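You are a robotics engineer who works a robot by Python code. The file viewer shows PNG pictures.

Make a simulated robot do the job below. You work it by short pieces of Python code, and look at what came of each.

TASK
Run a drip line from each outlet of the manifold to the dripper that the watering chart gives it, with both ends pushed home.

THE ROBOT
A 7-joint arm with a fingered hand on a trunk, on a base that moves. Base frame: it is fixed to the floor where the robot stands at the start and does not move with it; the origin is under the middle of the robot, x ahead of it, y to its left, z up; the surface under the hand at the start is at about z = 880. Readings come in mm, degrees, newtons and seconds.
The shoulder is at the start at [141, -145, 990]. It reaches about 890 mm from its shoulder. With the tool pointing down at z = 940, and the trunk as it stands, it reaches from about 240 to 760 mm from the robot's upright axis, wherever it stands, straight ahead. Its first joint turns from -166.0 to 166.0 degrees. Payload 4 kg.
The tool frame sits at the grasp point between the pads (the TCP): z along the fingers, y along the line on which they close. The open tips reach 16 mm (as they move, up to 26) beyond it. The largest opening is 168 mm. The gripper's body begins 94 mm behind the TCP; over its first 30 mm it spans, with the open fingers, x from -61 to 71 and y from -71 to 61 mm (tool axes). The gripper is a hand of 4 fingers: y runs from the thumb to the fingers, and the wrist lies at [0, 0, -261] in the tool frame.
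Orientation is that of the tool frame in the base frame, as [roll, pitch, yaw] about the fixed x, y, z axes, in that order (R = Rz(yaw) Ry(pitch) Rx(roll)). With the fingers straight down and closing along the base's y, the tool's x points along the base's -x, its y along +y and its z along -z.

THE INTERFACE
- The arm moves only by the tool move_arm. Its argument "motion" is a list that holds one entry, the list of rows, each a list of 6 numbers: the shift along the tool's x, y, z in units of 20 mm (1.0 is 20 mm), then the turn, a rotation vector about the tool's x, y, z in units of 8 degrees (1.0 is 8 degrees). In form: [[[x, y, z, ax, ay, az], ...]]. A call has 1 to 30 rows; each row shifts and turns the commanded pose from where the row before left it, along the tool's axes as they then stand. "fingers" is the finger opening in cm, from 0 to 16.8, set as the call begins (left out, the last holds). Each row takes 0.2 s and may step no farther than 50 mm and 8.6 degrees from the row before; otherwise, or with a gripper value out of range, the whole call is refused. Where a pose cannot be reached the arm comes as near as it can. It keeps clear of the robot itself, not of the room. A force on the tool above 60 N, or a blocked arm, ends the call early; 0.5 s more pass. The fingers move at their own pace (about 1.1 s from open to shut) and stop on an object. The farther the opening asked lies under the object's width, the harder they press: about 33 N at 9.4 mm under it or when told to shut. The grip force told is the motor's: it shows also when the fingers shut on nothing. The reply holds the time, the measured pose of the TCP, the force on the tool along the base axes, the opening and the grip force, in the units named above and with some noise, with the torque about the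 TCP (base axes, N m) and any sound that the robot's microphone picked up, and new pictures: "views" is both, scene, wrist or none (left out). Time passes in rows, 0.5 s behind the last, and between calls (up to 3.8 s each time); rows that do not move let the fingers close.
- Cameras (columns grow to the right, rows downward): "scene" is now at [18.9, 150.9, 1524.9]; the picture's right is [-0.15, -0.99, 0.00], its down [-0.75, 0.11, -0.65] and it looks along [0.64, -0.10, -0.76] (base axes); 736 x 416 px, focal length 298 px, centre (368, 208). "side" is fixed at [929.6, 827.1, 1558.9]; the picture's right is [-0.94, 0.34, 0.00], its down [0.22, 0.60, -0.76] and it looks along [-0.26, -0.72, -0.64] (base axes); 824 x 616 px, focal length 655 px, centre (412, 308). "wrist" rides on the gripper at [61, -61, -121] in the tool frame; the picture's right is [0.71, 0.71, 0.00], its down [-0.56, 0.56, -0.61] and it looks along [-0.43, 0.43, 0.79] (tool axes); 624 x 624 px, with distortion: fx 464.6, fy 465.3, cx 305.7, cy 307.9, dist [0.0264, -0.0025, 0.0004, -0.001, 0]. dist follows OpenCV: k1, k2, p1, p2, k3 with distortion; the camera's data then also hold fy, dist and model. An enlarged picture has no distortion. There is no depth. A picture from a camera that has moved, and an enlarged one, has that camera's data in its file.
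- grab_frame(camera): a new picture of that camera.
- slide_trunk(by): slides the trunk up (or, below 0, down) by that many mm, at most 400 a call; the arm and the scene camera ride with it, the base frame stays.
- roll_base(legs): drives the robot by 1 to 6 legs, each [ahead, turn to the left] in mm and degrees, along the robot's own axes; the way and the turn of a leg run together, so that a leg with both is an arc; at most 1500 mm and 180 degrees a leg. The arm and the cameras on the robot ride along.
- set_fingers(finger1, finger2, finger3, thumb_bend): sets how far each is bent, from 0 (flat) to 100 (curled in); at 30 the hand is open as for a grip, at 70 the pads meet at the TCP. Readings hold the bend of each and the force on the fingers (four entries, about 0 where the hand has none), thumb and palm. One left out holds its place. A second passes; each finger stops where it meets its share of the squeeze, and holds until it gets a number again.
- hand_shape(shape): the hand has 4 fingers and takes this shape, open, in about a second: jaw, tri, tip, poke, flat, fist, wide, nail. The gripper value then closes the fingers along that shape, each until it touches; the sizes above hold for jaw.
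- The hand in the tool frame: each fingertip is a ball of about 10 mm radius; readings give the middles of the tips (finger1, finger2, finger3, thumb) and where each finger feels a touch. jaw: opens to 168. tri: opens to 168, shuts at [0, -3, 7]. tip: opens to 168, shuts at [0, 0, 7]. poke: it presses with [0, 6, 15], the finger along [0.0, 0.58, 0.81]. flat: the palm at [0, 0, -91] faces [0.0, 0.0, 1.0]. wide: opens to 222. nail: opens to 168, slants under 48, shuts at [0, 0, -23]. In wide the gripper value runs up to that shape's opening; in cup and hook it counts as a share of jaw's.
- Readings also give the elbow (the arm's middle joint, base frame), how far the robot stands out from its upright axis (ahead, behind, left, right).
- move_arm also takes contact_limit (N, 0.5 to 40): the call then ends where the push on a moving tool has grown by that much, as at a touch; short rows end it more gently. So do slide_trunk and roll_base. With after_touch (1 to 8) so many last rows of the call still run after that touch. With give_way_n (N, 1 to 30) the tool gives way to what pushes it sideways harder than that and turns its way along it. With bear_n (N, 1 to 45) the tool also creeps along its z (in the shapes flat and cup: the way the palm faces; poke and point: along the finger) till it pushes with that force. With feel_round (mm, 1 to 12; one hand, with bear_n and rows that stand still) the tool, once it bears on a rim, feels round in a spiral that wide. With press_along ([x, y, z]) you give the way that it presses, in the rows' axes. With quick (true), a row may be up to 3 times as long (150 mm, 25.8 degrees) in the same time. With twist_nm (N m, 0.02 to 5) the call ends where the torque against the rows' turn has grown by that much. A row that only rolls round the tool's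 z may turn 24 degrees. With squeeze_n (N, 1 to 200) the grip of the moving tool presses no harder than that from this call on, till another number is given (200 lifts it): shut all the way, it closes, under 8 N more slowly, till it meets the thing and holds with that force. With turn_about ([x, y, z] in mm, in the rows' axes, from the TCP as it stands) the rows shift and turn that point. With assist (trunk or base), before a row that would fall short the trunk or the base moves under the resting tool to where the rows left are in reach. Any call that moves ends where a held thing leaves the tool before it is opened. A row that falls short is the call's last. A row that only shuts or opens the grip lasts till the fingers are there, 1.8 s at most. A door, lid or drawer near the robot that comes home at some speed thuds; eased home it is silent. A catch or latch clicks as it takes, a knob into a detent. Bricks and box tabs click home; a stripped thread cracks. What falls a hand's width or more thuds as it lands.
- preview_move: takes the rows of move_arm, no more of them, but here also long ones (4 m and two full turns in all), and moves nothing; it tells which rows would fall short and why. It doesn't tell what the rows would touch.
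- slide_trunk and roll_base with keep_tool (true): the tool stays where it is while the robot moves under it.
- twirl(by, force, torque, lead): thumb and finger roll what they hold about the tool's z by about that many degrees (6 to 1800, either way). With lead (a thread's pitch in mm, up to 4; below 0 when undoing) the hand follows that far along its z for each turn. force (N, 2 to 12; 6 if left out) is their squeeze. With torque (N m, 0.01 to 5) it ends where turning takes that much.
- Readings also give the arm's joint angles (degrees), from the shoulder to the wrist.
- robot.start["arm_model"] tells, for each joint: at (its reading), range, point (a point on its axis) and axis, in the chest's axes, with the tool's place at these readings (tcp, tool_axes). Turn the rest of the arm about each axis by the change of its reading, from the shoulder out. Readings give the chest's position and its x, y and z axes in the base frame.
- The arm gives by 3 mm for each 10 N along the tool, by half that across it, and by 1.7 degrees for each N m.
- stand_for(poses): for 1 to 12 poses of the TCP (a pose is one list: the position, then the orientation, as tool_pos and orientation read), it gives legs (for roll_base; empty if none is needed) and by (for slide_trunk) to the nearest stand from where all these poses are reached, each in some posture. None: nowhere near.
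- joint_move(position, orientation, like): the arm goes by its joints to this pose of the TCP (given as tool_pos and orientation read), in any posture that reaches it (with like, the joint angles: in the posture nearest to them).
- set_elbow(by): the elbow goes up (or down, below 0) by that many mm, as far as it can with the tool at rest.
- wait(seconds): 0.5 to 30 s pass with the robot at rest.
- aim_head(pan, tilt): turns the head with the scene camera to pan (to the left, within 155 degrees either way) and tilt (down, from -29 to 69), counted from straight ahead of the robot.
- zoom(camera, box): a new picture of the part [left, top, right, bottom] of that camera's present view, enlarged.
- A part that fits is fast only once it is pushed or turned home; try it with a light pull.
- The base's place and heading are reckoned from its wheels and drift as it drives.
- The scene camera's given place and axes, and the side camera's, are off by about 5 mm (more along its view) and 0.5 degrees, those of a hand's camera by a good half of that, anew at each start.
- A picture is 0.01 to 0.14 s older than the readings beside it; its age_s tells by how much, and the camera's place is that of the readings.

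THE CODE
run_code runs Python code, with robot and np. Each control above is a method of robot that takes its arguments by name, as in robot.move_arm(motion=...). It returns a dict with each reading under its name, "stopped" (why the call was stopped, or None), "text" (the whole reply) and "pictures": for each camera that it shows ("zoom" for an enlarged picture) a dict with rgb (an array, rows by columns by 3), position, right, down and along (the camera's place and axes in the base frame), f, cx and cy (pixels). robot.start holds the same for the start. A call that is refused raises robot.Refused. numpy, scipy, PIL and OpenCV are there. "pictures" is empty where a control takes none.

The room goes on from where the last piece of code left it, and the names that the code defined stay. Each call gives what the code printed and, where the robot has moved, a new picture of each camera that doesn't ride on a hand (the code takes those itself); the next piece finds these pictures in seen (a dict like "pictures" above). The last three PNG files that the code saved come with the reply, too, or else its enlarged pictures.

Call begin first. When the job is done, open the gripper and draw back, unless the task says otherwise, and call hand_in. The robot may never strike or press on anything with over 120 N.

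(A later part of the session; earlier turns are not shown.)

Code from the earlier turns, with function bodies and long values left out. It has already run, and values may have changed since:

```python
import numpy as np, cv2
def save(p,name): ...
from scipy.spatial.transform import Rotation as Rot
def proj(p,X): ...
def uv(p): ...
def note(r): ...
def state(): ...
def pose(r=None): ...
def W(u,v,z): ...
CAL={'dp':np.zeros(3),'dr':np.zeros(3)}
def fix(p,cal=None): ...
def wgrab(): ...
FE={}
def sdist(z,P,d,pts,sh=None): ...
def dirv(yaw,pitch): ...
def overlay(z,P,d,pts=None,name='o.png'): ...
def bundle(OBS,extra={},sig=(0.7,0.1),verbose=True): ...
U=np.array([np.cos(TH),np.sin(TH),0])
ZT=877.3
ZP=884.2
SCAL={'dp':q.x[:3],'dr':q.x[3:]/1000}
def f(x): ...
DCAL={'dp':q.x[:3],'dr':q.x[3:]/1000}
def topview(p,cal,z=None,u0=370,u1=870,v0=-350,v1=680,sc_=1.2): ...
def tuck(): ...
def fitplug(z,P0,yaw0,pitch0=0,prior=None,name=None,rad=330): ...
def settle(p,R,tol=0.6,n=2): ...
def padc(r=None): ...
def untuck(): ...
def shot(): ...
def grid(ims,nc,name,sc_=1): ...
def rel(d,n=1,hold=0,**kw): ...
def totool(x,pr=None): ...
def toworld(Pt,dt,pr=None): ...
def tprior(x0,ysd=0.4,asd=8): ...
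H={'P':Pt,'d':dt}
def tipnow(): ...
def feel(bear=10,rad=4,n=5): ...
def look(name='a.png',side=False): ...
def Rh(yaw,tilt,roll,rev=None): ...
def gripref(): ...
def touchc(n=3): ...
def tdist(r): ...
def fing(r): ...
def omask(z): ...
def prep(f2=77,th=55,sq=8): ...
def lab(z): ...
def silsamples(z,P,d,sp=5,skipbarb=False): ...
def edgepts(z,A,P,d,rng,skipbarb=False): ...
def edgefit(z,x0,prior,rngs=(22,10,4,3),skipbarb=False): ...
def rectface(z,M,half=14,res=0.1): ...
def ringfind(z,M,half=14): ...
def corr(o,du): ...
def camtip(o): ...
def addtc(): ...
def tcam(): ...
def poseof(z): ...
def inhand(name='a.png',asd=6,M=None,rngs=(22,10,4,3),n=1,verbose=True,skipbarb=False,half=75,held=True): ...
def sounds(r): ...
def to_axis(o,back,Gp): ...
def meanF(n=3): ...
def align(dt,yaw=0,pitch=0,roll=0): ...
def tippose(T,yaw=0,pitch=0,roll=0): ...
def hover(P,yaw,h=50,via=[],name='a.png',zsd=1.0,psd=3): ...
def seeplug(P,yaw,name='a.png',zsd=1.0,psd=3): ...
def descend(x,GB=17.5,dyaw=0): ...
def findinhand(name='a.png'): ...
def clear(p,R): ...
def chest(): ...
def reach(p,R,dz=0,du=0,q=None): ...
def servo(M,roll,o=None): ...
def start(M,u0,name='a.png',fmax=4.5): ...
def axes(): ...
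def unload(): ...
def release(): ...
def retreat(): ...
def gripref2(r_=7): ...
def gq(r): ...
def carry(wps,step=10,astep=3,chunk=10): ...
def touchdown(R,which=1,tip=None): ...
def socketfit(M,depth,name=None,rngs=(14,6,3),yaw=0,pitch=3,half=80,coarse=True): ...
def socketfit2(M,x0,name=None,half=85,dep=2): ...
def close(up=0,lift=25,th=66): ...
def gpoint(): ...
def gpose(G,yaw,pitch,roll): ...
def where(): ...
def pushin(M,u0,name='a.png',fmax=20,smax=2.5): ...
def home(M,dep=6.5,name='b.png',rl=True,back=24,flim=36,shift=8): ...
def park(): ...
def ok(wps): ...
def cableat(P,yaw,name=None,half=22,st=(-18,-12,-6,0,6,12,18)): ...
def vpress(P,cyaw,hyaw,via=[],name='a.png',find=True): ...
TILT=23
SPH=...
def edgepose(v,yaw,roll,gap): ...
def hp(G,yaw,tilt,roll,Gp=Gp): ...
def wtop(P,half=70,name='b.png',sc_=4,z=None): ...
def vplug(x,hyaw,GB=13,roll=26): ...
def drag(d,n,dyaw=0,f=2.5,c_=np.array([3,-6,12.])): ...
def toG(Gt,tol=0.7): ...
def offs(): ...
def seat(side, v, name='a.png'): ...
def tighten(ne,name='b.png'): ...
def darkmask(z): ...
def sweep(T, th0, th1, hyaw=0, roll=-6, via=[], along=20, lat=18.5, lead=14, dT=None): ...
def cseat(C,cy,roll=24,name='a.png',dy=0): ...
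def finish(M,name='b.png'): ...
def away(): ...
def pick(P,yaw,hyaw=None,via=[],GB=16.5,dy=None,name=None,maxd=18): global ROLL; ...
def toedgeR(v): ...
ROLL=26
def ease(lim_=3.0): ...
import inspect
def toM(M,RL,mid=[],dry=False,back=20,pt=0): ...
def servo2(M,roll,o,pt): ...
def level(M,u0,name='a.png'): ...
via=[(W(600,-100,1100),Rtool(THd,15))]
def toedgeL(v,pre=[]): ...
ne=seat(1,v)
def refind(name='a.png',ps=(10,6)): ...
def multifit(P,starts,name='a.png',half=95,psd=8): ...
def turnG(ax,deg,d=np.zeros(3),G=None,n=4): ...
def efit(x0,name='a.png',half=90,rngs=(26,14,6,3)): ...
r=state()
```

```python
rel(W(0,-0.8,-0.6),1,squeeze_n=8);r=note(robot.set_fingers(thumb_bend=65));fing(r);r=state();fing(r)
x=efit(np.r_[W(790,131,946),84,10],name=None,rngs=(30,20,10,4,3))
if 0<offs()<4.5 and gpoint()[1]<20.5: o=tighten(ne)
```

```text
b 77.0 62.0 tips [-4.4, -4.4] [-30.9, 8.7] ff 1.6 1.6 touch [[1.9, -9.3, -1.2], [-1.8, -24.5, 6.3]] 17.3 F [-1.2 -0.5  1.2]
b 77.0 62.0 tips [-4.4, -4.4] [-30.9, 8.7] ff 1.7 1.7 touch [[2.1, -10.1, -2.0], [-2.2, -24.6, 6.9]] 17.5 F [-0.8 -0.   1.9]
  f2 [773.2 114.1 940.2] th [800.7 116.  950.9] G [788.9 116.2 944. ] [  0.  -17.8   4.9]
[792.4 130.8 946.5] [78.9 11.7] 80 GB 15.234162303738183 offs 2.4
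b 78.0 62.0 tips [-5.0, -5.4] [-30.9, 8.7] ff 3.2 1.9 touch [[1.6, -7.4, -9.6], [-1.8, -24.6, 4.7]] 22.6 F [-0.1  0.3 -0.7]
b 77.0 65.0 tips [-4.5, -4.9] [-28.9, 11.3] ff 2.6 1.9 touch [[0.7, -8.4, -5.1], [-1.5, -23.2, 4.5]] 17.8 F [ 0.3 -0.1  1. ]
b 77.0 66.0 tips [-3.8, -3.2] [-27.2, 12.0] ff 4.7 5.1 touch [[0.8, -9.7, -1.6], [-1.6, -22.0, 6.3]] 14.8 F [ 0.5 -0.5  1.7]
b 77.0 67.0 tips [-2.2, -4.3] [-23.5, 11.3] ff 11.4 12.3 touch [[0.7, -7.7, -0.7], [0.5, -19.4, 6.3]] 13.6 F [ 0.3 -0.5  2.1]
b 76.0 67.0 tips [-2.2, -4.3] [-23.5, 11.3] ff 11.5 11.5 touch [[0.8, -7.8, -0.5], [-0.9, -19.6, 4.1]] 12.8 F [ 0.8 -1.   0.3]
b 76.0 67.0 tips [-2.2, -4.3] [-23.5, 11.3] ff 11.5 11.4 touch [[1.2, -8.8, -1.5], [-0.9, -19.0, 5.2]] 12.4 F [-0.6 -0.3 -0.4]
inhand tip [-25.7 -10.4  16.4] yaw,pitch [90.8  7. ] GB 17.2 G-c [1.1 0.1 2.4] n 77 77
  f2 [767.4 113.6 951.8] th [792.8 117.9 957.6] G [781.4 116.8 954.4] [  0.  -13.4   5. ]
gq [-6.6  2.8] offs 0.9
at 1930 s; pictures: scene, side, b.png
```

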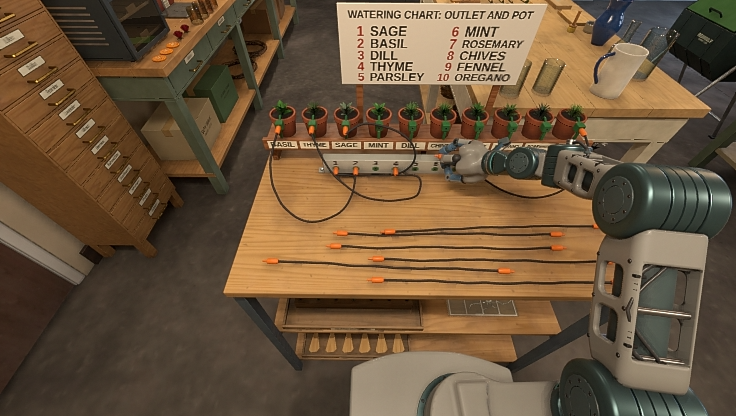

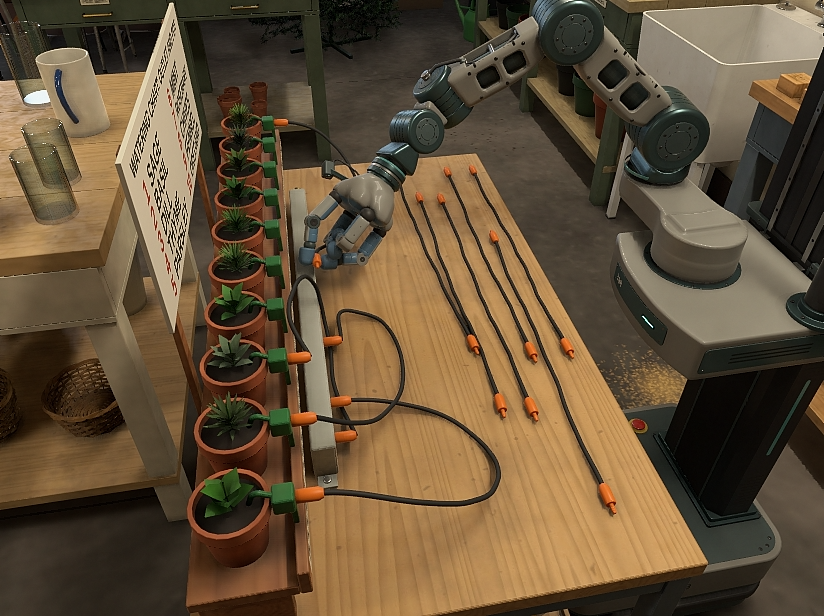

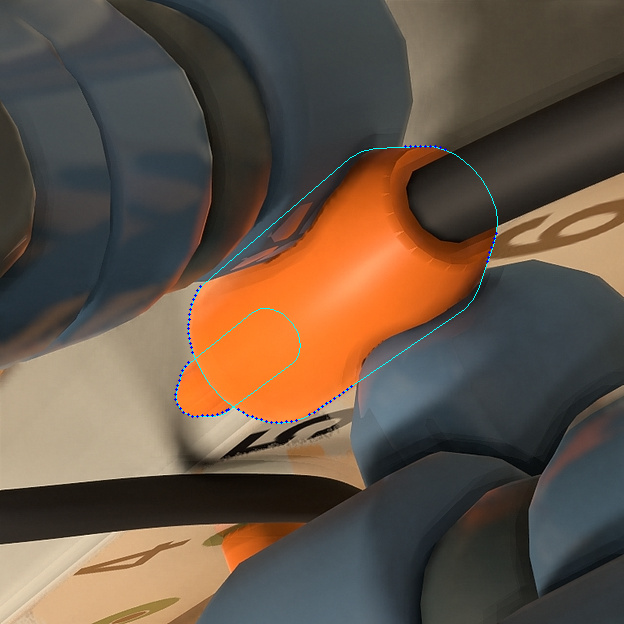

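```python
M=FE['M9'];RL=3
mid=[gpose(W(745,90,965),80,3,35),gpose(W(705,40,955),45,0,15),gpose(W(695,-25,930),10,0,5)]
o=toM(M,RL,mid);print(H['d'])
```

```text
[(66.6, (0, -58, -45), 'drip'), (83.9, (40, 0, -39), 'table'), (62.9, (40, 0, -39), 'table'), (39.9, (40, 0, -39), 'table'), (24.9, (-40, 0, -42), 'manifold'), (0.7, (-28, 0, -33), 'manifold')] OK
  c [740.8  97.7 964.4] ff 11.4 11.2 11.8 [-6.2  3.7] F [ 0.2 -0.3 -0.3]
  c [725.1  53.9 952.4] ff 11.2 11.3 13.1 [-5.3  3.3] F [-0.   0.6  0.4]
  c [724.1  -7.8 935.9] ff 11.4 11.3 12.0 [-6.3  3.1] F [-0.1  0.7 -0.2]
  c [763.7 -49.  901.5] ff 11.2 11.3 12.1 [-6.4  3.2] F [-0.4  0.3 -0.1]
inhand tip [-25.6 -10.1  15.9] yaw,pitch [0.5 0.4] GB 16.7 G-c [1.  0.  2.4] n 62 60
 hole-M [ 0.  -0.7 -0.1] 0.9 tip-hole [-20.3   0.2   0.9]
[-0.9  0.1  0.4]
at 1941 s; pictures: scene, side, b.png
```

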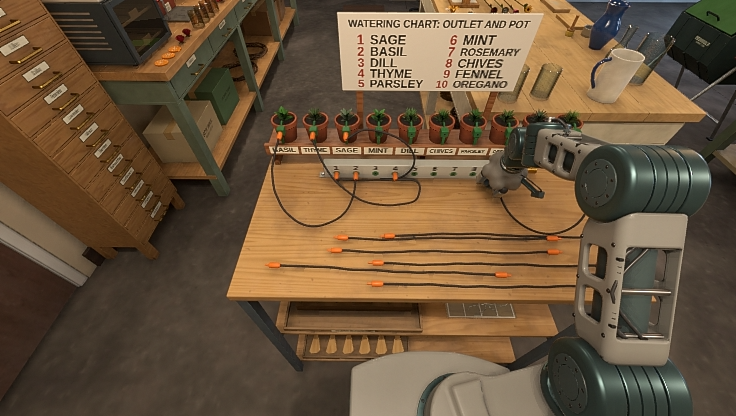

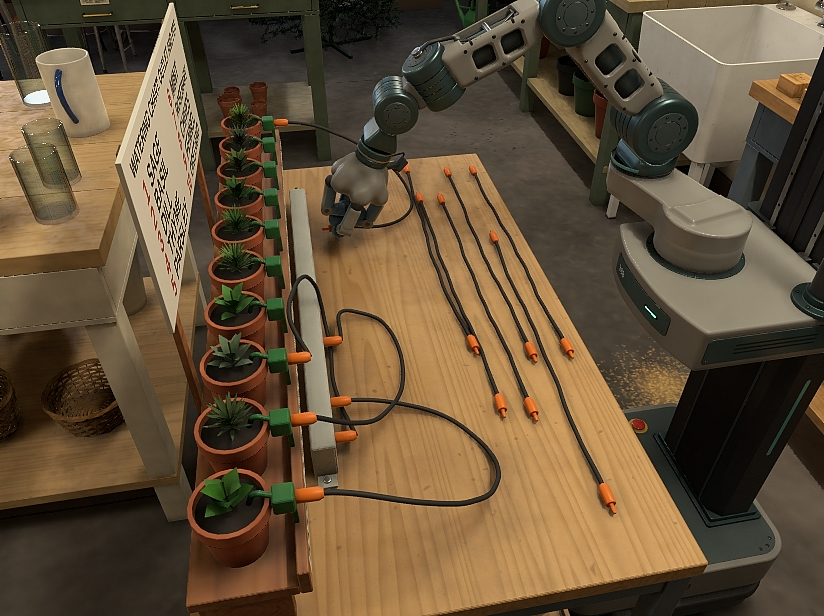

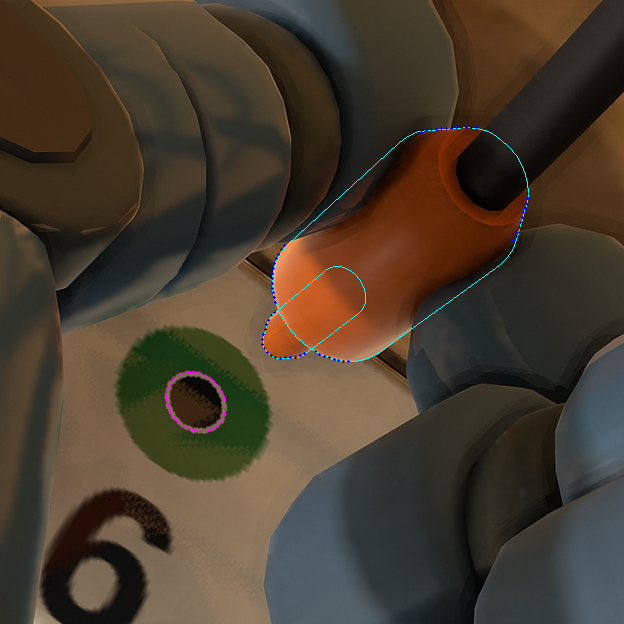

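```python
o,u0=servo(M,RL,o); o,dep,snap=pushin(M,u0); print(dep,snap)
```

```text
tip-hole [-9.1  0.   0.3] 0.89 75 [0.5 0.6]
  tip-hole [-3.5  0.1  0.5] 0.69 75 [0.5 0.6]
b 76.0 67.0 tips [-2.2, -4.3] [-23.5, 11.3] ff 11.2 11.3 touch [[1.0, -8.2, -1.4], [-1.0, -18.8, 5.9]] 13.0 F [-0.7 -0.5 -0.3]
  depth [ 1.8  1.8 -0.7] [0.5 0.9]
  depth [ 2.3  0.4 -2. ] slip [ 0.5  0.2 -0.9] [-0.  -0.7] F [-0.4 -0.3 -0.7] ff [0.0, 9.8] [-5.7  3.2] [] 50
  depth [ 4.3 -0.1 -0.7] slip [ 0.1  0.3 -0.4] [0.5 0.2] F [-2.6 -0.4 -0.4] ff [0.0, 10.4] [-5.6  3.5] [] 54
  depth [ 4.3 -0.5 -1.8] slip [-0.1  0.3 -0.2] [0.6 0.4] F [-3.6 -0.3 -0.5] ff [0.1, 10.4] [-5.8  3.7] [] 52
  depth [ 6.3 -0.8 -0.6] slip [-0.3  0.3 -0.4] [ 0.7 -1.1] F [-3.3 -0.5 -1. ] ff [0.0, 10.3] [-5.4  3.4] [] 60
  depth [ 6.6 -0.4 -0.5] slip [-0.6  0.3 -0.7] [ 0.9 -2.3] F [-5.4 -0.4 -1.4] ff [0.1, 10.4] [-5.5  3.5] [] 61
  depth [ 7.  -0.4 -0.5] slip [-0.8  0.3 -0.4] [ 0.8 -1.7] F [-6.6 -0.5 -1.2] ff [0.0, 10.5] [-6.5  3.6] [] 60
  depth [ 7.8 -0.3 -1.6] slip [-1.4  0.6  0.1] [ 2.1 -1.1] F [-8.1  0.3 -1. ] ff [0.1, 11.2] [-5.6  2.8] [] 63
  depth [ 8.3 -0.4 -0.3] slip [-1.7  0.5  0.4] [ 1.9 -0.2] F [-8.7  0.2 -0.9] ff [0.1, 11.1] [-5.2  3.6] [] 65
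  depth [ 8.2 -0.7 -0.7] slip [-2.2  0.5  0.1] [ 2.  -0.8] F [-10.4  -0.1  -0.8] ff [0.1, 10.9] [-5.   2.9] [] 68
  depth [12. -0. -2.] slip [-3.   0.8 -1.3] [ 1.9 -0.6] F [-6.8 -1.1 -0.9] ff [1.4, 9.4] [-4.8  3. ] [] 19
12.021686995546501 False
at 1963 s; pictures: scene, side, a.png
```

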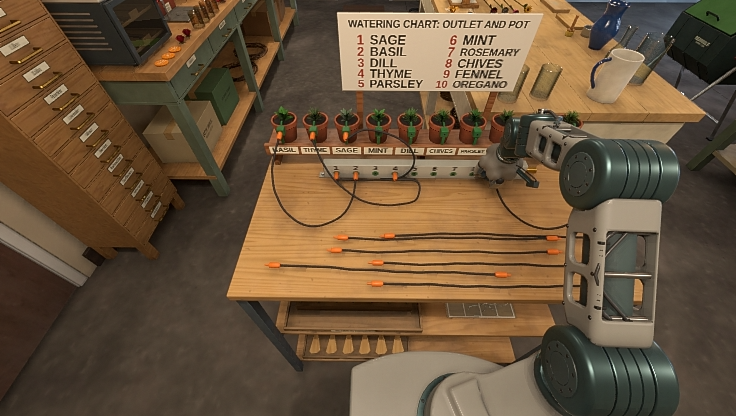

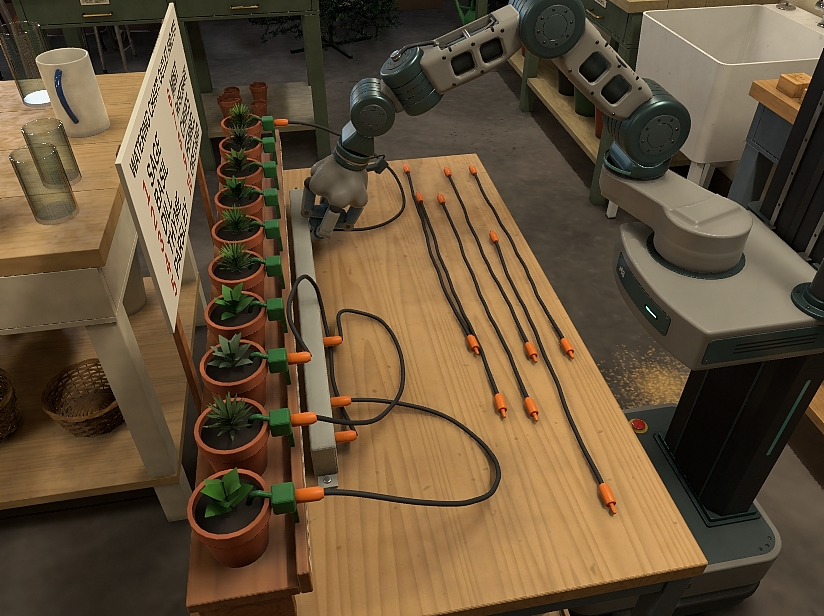

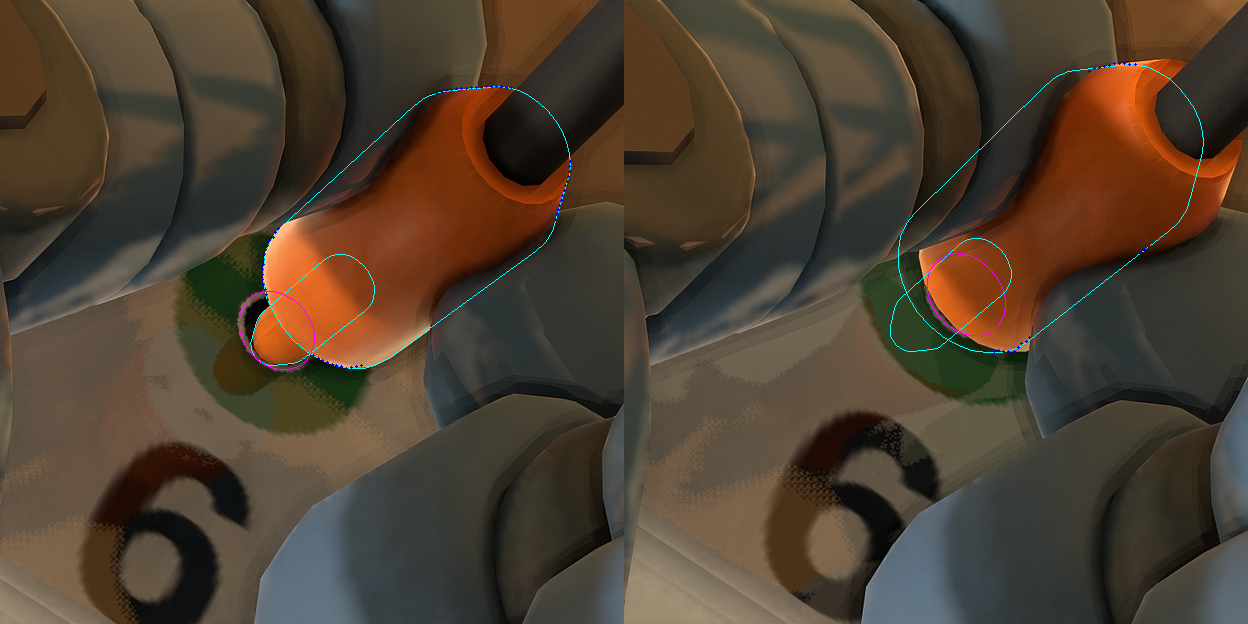

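```python
snap=home(M,8,shift=12)
```

```text
socket: face-M [-4.  -1.3 -1.3] yaw,pitch [1.  0.9] n 107 106
  to taper [-1.9 -2.7 -2.6]
b 76.0 68.0 tips [-0.6, -3.4] [-21.4, 12.3] ff 10.1 11.1 touch [[-1.9, -5.5, 0.6], [-3.6, -16.8, 8.3]] 13.8 F [-1.8 -0.7  1.1]
   [0.5 0.2 0. ] F [-6.5 -1.1 -0.4] [0.0, 11.4] 12.1 []
   [ 1.5  1.  -1.7] F [-11.8  -0.3   1.2] [0.0, 14.4] 12.3 []
   [ 1.8  0.7 -1.7] F [-14.5   1.1   1.1] [0.1, 16.1] 13.8 []
   [ 4.8  0.9 -1.8] F [-9.5  0.   0.1] [0.0, 13.8] 13.0 ['heard: snap']
   [ 5.   1.7 -1.2] F [-15.1   0.7   0.9] [0.1, 16.0] 12.6 []
socket: face-M [ 0.5 -0.7 -1.2] yaw,pitch [1.  1.2] n 123 118
SNAP
at 1987 s; pictures: scene, side, b.png
```

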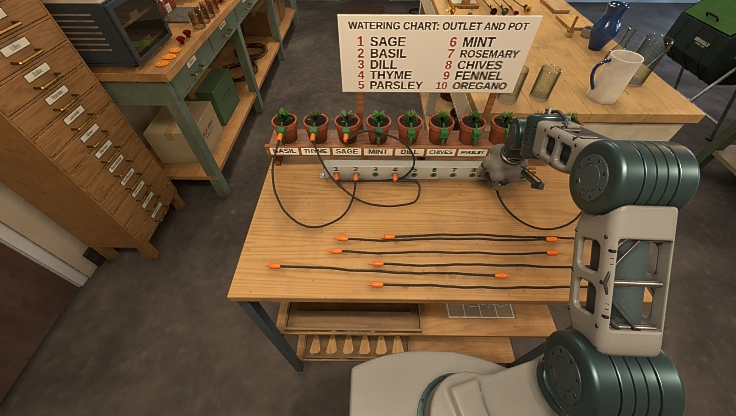

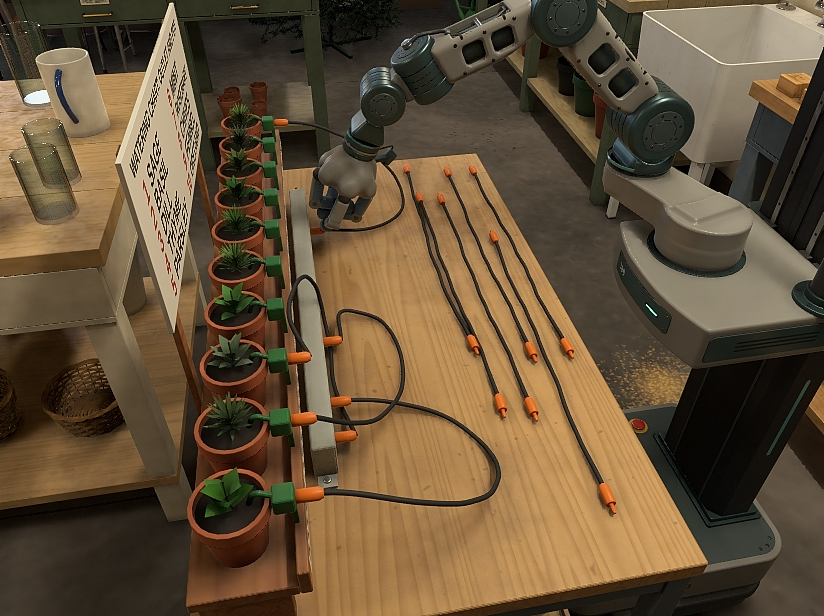

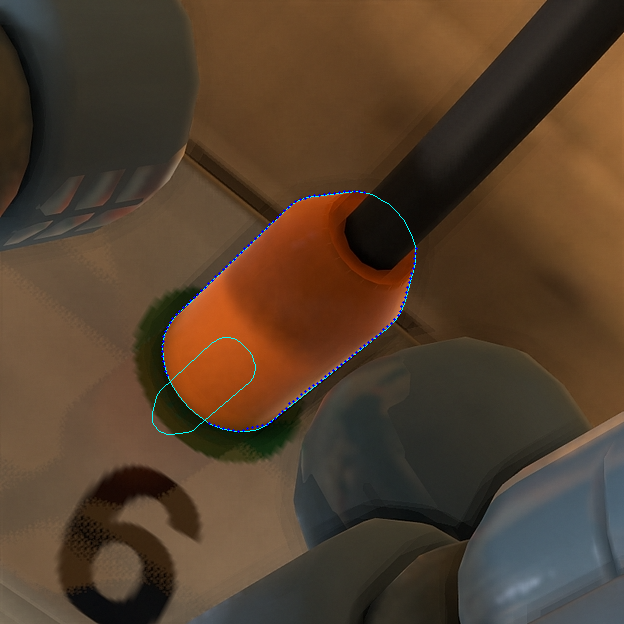

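```python
away();park();z=look('a.png')
```

```text
at 1996 s; pictures: scene, side, a.png
```

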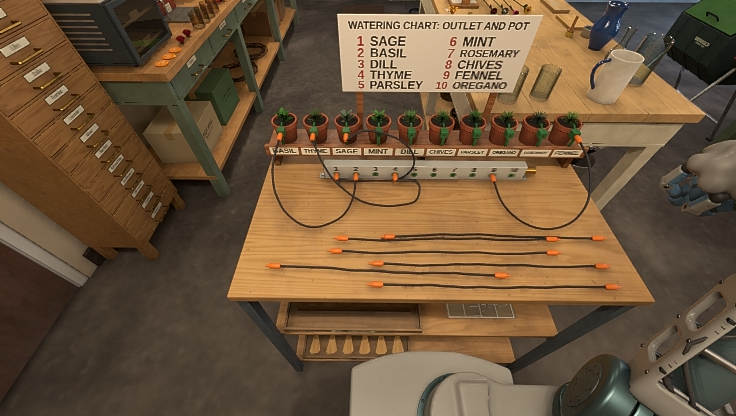

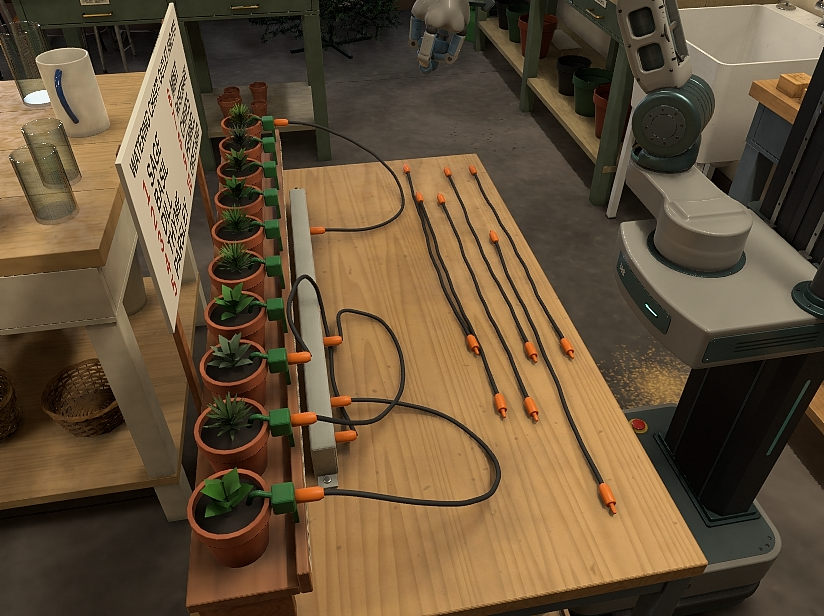

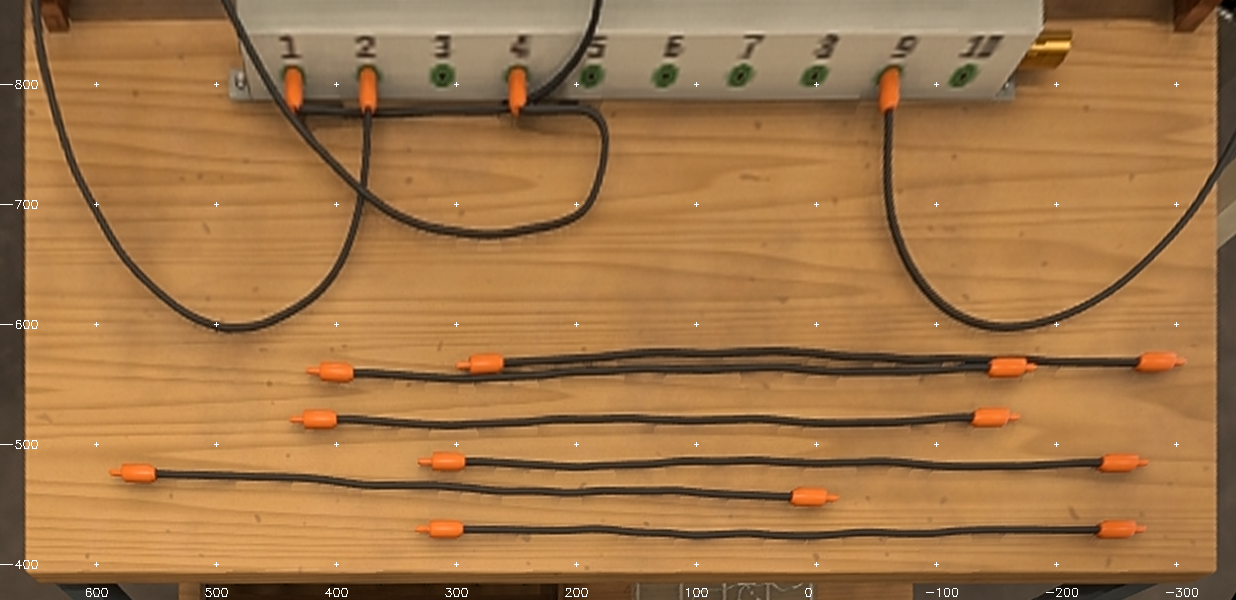

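```python
from scipy.interpolate import BSpline
from scipy.optimize import least_squares
from scipy import ndimage as ndi
print(SCAL,DCAL,CAL)
sd=robot.grab_frame(camera='side')['pictures']['side'];sc=robot.grab_frame(camera='scene')['pictures']['scene']
for k in ('M1','M9','D1','D10'): print(k,proj(sd,FE[k]-27*U),proj(fix(sd,DCAL),FE[k]-27*U),proj(fix(sc,SCAL),FE[k]-27*U))
```

```text
{'dp': array([ 1.3, -0.7,  2.9]), 'dr': array([-0., -0., -0.])} {'dp': array([-6.4,  8.8, -8.2]), 'dr': array([ 0., -0.,  0.])} {'dp': array([-0.9,  0.6,  1.7]), 'dr': array([ 0.,  0., -0.])}
M1 [350.8 432.1] [357.8 428.6] [336.  180.1]
M9 [321.6 227.6] [326.9 228. ] [494.1 181.6]
D1 [316.3 488.5] [325.5 482. ] [278.6 140. ]
D10 [285.1 119.6] [290.4 121.4] [580.5 142.5]
at 1996 s; pictures: none, as the robot has not moved
```

```python
def orange(im):
    f=im.astype(float);return (f[...,0]>150)&(f[...,0]>1.75*f[...,1])&(f[...,0]>3*f[...,2])
obs={'M1':(345.5,436),'M2':(341,401),'M4':(333,341.5),'M9':(318,230.5),'D1':(309.5,494),'D2':(303,418.5),'D3':(299,357.5),'D10':(281,122.5)}
X=np.array([FE[k]-13*U for k in obs]);Y=np.array(list(obs.values()))
f=lambda x:np.r_[(proj(fix(sd,dict(dp=x[:3],dr=x[3:])),X)-Y).ravel(),x[:3]/5,x[3:]/0.01]
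s_=least_squares(f,np.zeros(6));DCAL2=dict(dp=s_.x[:3],dr=s_.x[3:]);print(s_.x,np.round(s_.fun[:16],1))
def darkmap(im):
    g=cv2.GaussianBlur(im[...,0].astype(np.float32),(0,0),0.6);bg=cv2.morphologyEx(g,cv2.MORPH_CLOSE,np.ones((9,9),np.uint8))
    m=(g<0.55*bg)&(g<85);return ndi.distance_transform_edt(~m)-0.7*ndi.distance_transform_edt(m)
LOOP={}
def trace(name,init,ims=None):
    sdf,scf,D1_,D2_=ims
    init=np.array([W(*a) for a in init]);n=len(init);k=3
    t=np.r_[[0]*k,np.linspace(0,1,n-k+1),[1]*k];B=BSpline.design_matrix(np.linspace(0,1,80),t,k).toarray()
    def cur(x): return B@np.vstack([init[0],x.reshape(-1,3),init[-1]])
    def f(x):
        C=cur(x);o=[]
        for c,D in ((sdf,D1_),(scf,D2_)):
            px=proj(c,C);o.append(np.maximum(ndi.map_coordinates(D,[px[:,1],px[:,0]],order=1,mode='nearest')+1.2,0))
        return np.r_[o[0],1.5*o[1],(x-init[1:-1].ravel())/25,np.maximum(ZT+2-C[:,2],0)]
    s_=least_squares(f,init[1:-1].ravel(),loss='soft_l1',f_scale=3,diff_step=1e-3);C=cur(s_.x);LOOP[name]=C
    print(name,'len',round(np.linalg.norm(np.diff(C,axis=0),axis=1).sum()),[tuple(int(b) for b in uv(a)) for a in C[::8]]);return C
def views():
    sd=robot.grab_frame(camera='side')['pictures']['side'];sc=robot.grab_frame(camera='scene')['pictures']['scene']
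    return fix(sd,DCAL2),fix(sc,SCAL),darkmap(sd['rgb']),darkmap(sc['rgb'])
def showloops(ims,name='a.png'):
    o=[]
    for c,box,s in ((ims[0],(220,100,540,530),1.6),(ims[1],(250,100,630,260),2.4)):
        im=cv2.resize(c['rgb'][box[1]:box[3],box[0]:box[2]],None,fx=s,fy=s,interpolation=cv2.INTER_CUBIC)
        for C in LOOP.values():
            for q in (proj(c,C)+0.5-box[:2])*s: cv2.circle(im,(int(q[0]),int(q[1])),1,(0,255,255),-1)
        o.append(im)
    Hh=max(a.shape[0] for a in o);save(np.hstack([np.pad(a,((0,Hh-a.shape[0]),(0,0),(0,0))) for a in o]),name)
def loopclear(p,R,k=3):
    res=[]
    sp=SPH+[((0,-2,-3),10),((0,-24,11),10),((0,20,-20),12),((0,-40,-15),12)]
    for n,C in LOOP.items():
        b=min((round(float(np.linalg.norm(C-(p+R@np.array(c,float)),axis=1).min()-r_-3)),c) for c,r_ in sp);res.append((b[0],n,b[1]))
    return sorted(res)[:k]
ims=views()
trace('c9',[(757,-49,902),(720,-49,895),(650,-55,882),(590,-120,882),(590,-200,895),(660,-270,960),(750,-275,1010),(801,-266,1017)],ims)
trace('c2',[(757,371,902),(720,372,895),(650,378,882),(590,430,882),(590,510,895),(660,580,960),(750,595,1010),(801,589,1017)],ims)
trace('c4',[(757,251,902),(757,220,900),(757,175,895),(690,170,885),(655,250,900),(670,370,940),(730,470,1000),(801,494,1017)],ims)
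trace('c1',[(757,431,902),(775,380,885),(777,300,880),(777,230,880),(785,170,930),(810,190,1000),(815,300,1035),(801,399,1017)],ims)
showloops(ims)
Rg=Rh(-90,TILT,ROLL);p_=W(567,-282,ZP)-Rg@gripref();print(loopclear(p_,Rg))
```

```text
[-4.  -1.   0.8  0.  -0.   0. ] [ 0.3  0.   0.   0.  -0.1 -0.6 -0.1  0.  -0.5 -0.3  0.4  0.3 -0.2  0.3  0.2  0.1]
c9 len 524 [(757, -48, 902), (700, -52, 891), (660, -67, 885), (627, -93, 880), (604, -128, 879), (594, -168, 887), (600, -208, 903), (625, -242, 928), (673, -262, 962), (741, -264, 1000)]
c2 len 524 [(757, 371, 902), (705, 378, 893), (662, 390, 885), (630, 413, 881), (607, 445, 880), (594, 480, 883), (597, 520, 896), (623, 561, 924), (671, 589, 962), (739, 593, 999)]
c4 len 536 [(757, 251, 902), (759, 206, 907), (750, 185, 903), (726, 181, 892), (699, 191, 884), (681, 217, 881), (676, 261, 880), (681, 324, 881), (696, 393, 914), (729, 454, 985)]
c1 len 520 [(757, 431, 902), (774, 360, 883), (777, 320, 883), (777, 274, 884), (778, 232, 893), (780, 210, 915), (783, 200, 943), (786, 197, 968), (798, 219, 996), (816, 287, 1023)]
[(-12, 'c9', (0, 43, -112)), (344, 'c1', (0, 0, -261)), (350, 'c4', (0, 0, -261))]
at 1996 s; pictures: a.png
```

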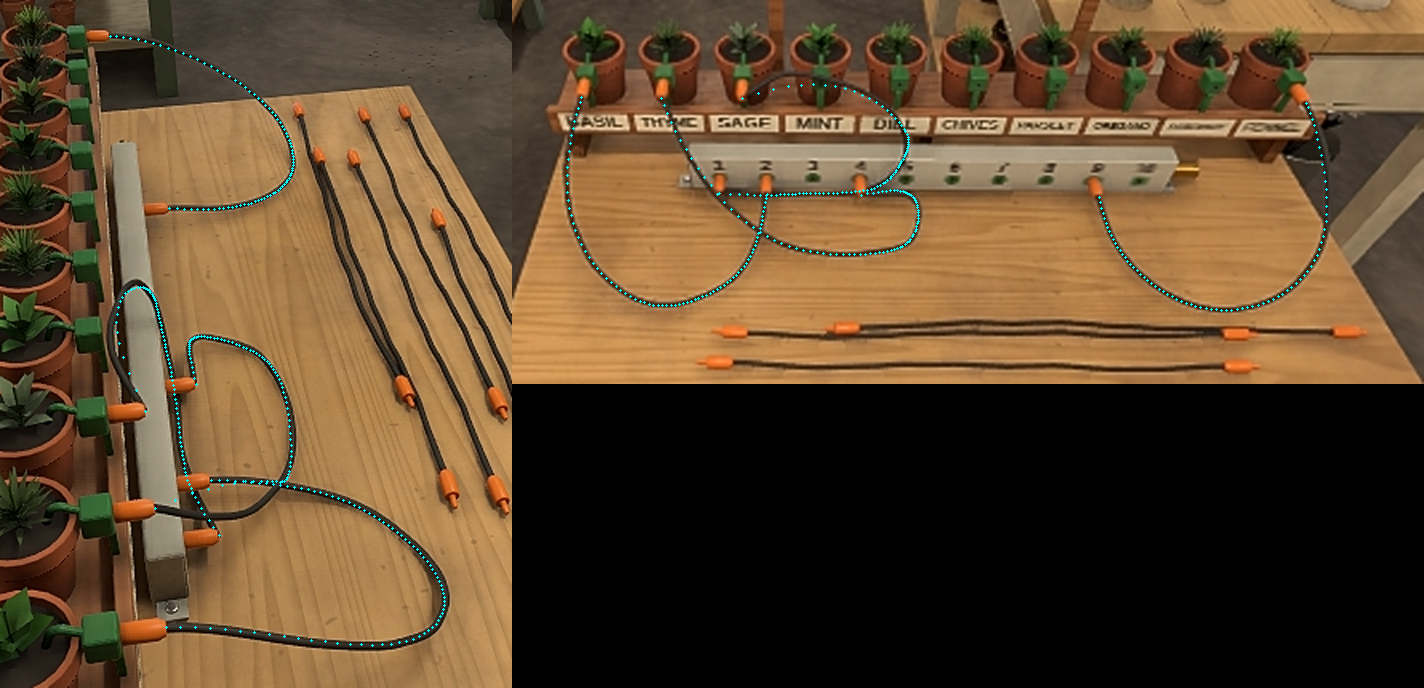

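```python
for hy in (-90,-84,-78,-72):
    Rg=Rh(hy,TILT,ROLL);p_=W(567,-282,ZP)-Rg@gripref();print(hy,loopclear(p_,Rg,1),loopclear(p_+[0,0,25],Rg,1),loopclear(p_+[0,0,50],Rg,1),ok(via+[(p_+[0,0,50],Rg),(p_,Rg)]))
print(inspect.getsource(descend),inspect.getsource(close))
```

```text
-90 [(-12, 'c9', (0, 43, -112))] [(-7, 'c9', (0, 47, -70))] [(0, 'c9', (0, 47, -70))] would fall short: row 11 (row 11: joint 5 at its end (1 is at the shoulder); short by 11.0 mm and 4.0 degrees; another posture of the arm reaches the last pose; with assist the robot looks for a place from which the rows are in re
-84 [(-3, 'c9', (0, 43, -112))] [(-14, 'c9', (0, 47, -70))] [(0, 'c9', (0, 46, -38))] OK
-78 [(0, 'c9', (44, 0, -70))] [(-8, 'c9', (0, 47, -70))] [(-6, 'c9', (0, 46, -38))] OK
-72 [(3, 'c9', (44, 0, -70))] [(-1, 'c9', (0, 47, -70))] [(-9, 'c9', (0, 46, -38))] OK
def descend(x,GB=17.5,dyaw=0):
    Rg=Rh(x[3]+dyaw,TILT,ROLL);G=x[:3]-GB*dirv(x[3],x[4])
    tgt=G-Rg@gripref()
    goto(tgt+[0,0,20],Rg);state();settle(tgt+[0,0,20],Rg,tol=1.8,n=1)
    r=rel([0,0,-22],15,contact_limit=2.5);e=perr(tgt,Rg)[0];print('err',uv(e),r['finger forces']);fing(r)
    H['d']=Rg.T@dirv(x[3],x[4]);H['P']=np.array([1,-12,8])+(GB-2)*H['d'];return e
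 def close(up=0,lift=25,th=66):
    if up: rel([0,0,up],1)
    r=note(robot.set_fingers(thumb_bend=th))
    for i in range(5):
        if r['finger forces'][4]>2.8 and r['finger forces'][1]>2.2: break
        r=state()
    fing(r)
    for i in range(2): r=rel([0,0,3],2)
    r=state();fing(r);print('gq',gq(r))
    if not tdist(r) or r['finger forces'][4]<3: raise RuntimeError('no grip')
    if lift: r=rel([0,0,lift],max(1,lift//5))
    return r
at 1996 s; pictures: scene, side
```

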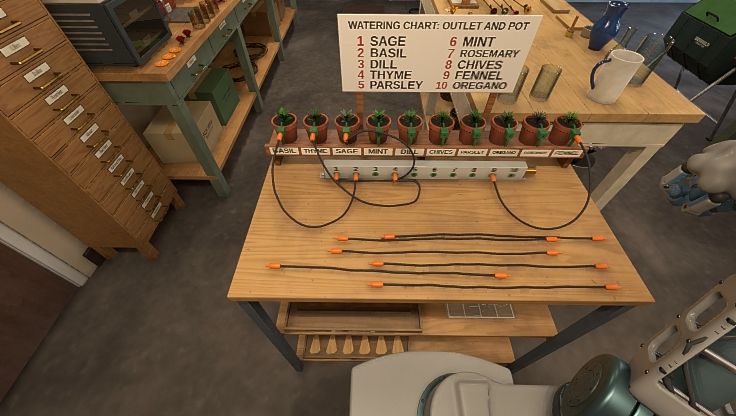

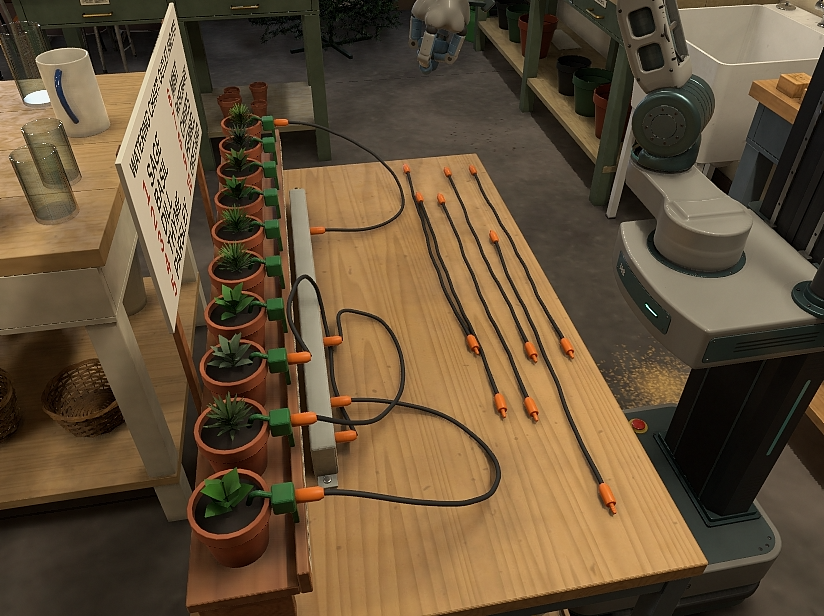

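```python
prep(78,56,8);o=pick(W(567,-285,ZP),-90,-78,via=via+[(W(560,-270,1010),Rh(-60,22,18))],name='a.png')
```

```text
plug [ 564.1 -292.   885.2] [-89.6   0.3] q 0.92 160 160 j [49.6, -32.2, 54.0, 62.6, 71.5, 56.4, -87.7]
dy 12 (94.3, (0, 0, -261), 'drip') OK
STOP stopped in row 12: the force on the tool changed by as much as was asked; the commanded po
err [ 2.5 -0.4  4.7] [0.0, 1.3, 0.0, 0.0, 0.0, 0.0]
b 77.0 56.0 tips [-5.5, -5.0] [-39.0, 7.0] ff 1.3 0.0 touch [[3.1, 3.2, -5.6], None] None F [0.6 0.7 0.7]
b 77.0 63.0 tips [-4.4, -3.7] [-28.2, 9.3] ff 2.7 8.6 touch [[1.2, -9.2, -2.0], [3.8, -27.8, 17.0]] 26.7 F [-2.3  0.   7.1]
b 77.0 64.0 tips [-2.7, -4.4] [-26.4, 9.6] ff 6.3 5.7 touch [[0.2, -7.9, 0.0], [0.9, -19.3, 8.1]] 14.0 F [-0.8  0.7 -0.2]
gq [-5.2  4.4]
inhand tip [-22.8 -10.4  18.6] yaw,pitch [-83.4   2.5] GB 14.8 G-c [1.9 0.8 5. ] n 99 97
  f2 [ 582.7 -273.9  916.6] th [ 556.  -280.3  914.5] G [ 569.  -280.4  908.5] [  0.  -12.1  10.1]
offs 7.7
at 2015 s; pictures: scene, side, a.png
```

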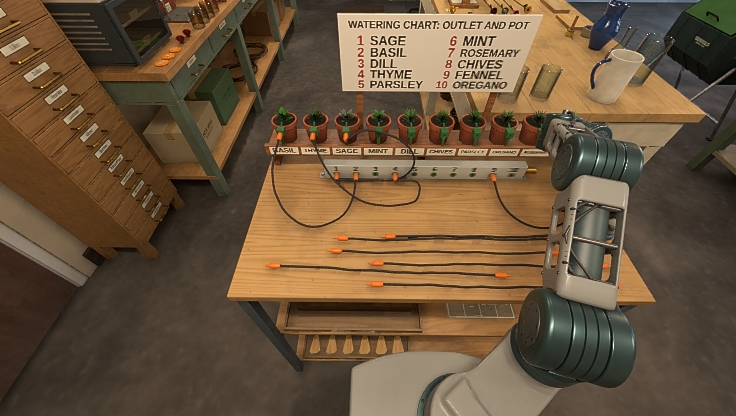

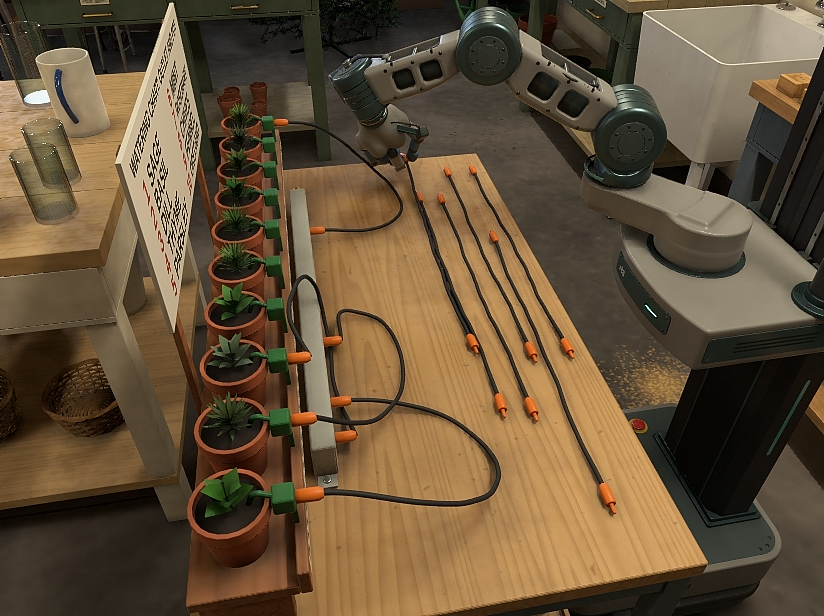

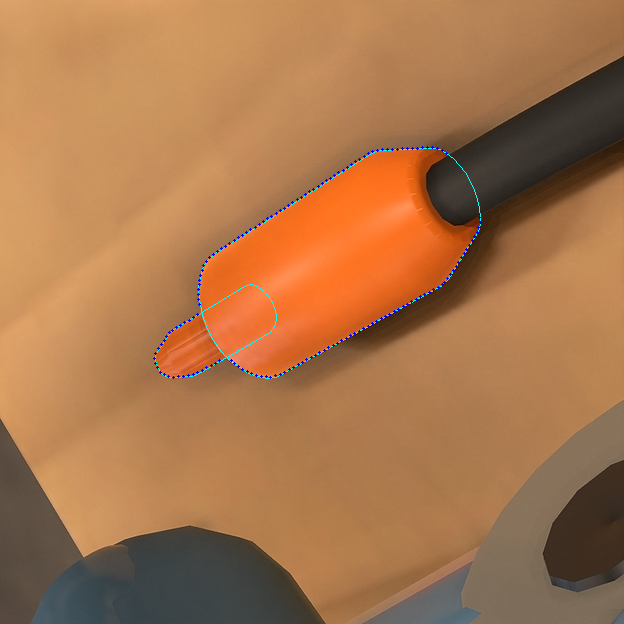

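```python
def chk(wps,n=4):
    p,R=pose();out=[]
    for p1,R1 in wps:
        rv=Rot.from_matrix(R1@R.T).as_rotvec();a=[];b=[]
        for t in np.linspace(0,1,n+1)[1:]:
            w_=(p+(p1-p)*t,Rot.from_rotvec(rv*t).as_matrix()@R);a.append(clear(*w_));b.append(loopclear(*w_,1)[0])
        out.append((min(a),min(b)));p,R=p1,R1
    t=ok(wps)
    for o_ in out: print('   ',o_)
    print(t);return t=='OK' and min(o_[0][0] for o_ in out)>3
def seat(side,v,name='a.png',thr=3.7,fw=0.2):
    if side>0: na=W(-0.1,0,0.995);ne=W(-0.28,0,0.96);Gc=W(784.3,v,942.7)
    else: na=W(-0.55,0,0.835);ne=W(-0.74,0,0.67);Gc=W(781.5,v,940.8)
    state();o=inhand(None);toG(Gc+6*na)
    r=rel(-na*12,12,contact_limit=2.2);r=state();fing(r);where()
    r=rel([0,0,0],2,squeeze_n=2.5);d=pose()[1]@H['d'];st=1.4
    for i in range(12):
        r=rel(-st*ne+fw*d,1,hold=2)
        if i>=3:
            o=findinhand(None) if i==3 else inhand(None,verbose=False,rngs=(14,6,3),held=False)
            if o['nq']<75: o=refind(None)
            print('   ',gpoint()[0],offs(),round(gpoint()[1],1),o['nq'],o['x'][3:],'ff',r['finger forces'][1],r['finger forces'][4],uv(np.array(r['contact_force'])))
            if offs()<thr: break
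            if offs()<6.5: st=0.9
        if np.linalg.norm(r['contact_force'])>10: break
    if name: save(o['im'],name)
    return ne
v=-138
wps=[gpose(W(555,-265,945),-80,0,0),gpose(W(590,-200,975),-78,0,0),gpose(W(690,-155,968),-80,0,-12),gpose(W(750,v,965),-89,0,-28),gpose(W(776,v,949),-90,0,-30)]
if chk(wps): carry(wps,chunk=15);ne=seat(-1,v,fw=-0.1)
```

```text
((51.5, (0, 46, -38), 'table'), (-8, 'c9', (0, 46, -38)))
    ((95.1, (40, 0, -39), 'table'), (46, 'c9', (0, 20, -20)))
    ((79.5, (0, 46, -38), 'drip'), (55, 'c9', (0, -24, 11)))
    ((34.2, (0, 46, -38), 'drip'), (88, 'c9', (-40, 0, -42)))
    ((10.3, (0, 46, -38), 'drip'), (76, 'c9', (40, 0, -39)))
OK
  c [ 586.3 -239.   964.9] ff 5.8 5.6 11.4 [-5.7  5.9] F [-0.1 -0.6 -0.1]
  c [ 710.1 -174.6  964.3] ff 5.2 5.2 12.8 [-4.3  7.9] F [ 0.8  0.2 -0.6]
  c [ 776.  -160.9  947.2] ff 3.9 3.7 11.3 [-3.  11.6] F [ 0.7 -0.3 -0.4]
inhand tip [-23.9  -9.6  15. ] yaw,pitch [-98.4  12. ] GB 12.1 G-c [0.5 0.4 4.8] n 109 108
STOP stopped in row 2: the held thing left the tool; the commanded pose is now the measured one
b 77.0 64.0 tips [-3.3, -4.7] [-20.1, 6.5] ff 0.8 0.0 touch [[3.3, 0.7, -5.5], None] None F [ 0.4 -0.6 -0.6]
  f2 [ 783.1 -133.   955.7] th [ 773.5 -135.8  938.1] G [ 784.5 -138.6  937.8] [  0.  -10.6  12.7]
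Traceback (most recent call last):
  File "code208", line 30, in <module>
    if chk(wps): carry(wps,chunk=15);ne=seat(-1,v,fw=-0.1)
                                        ~~~~^^^^^^^^^^^^^^
  File "code208", line 20, in seat
    o=findinhand(None) if i==3 else inhand(None,verbose=False,rngs=(14,6,3),held=False)
      ~~~~~~~~~~^^^^^^
  File "code63", line 44, in findinhand
    H['P'],H['d']=totool(x,poseof(fix(z)));return inhand(name,rngs=(14,6,3))
                                                  ~~~~~~^^^^^^^^^^^^^^^^^^^^
  File "code58", line 12, in inhand
    if tc is None and held: raise RuntimeError('not held')
                            ^^^^^^^^^^^^^^^^^^^^^^^^^^^^^^
RuntimeError: not held
at 2036 s; pictures: scene, side, 3579_zoom.png, 3592_zoom.png
```

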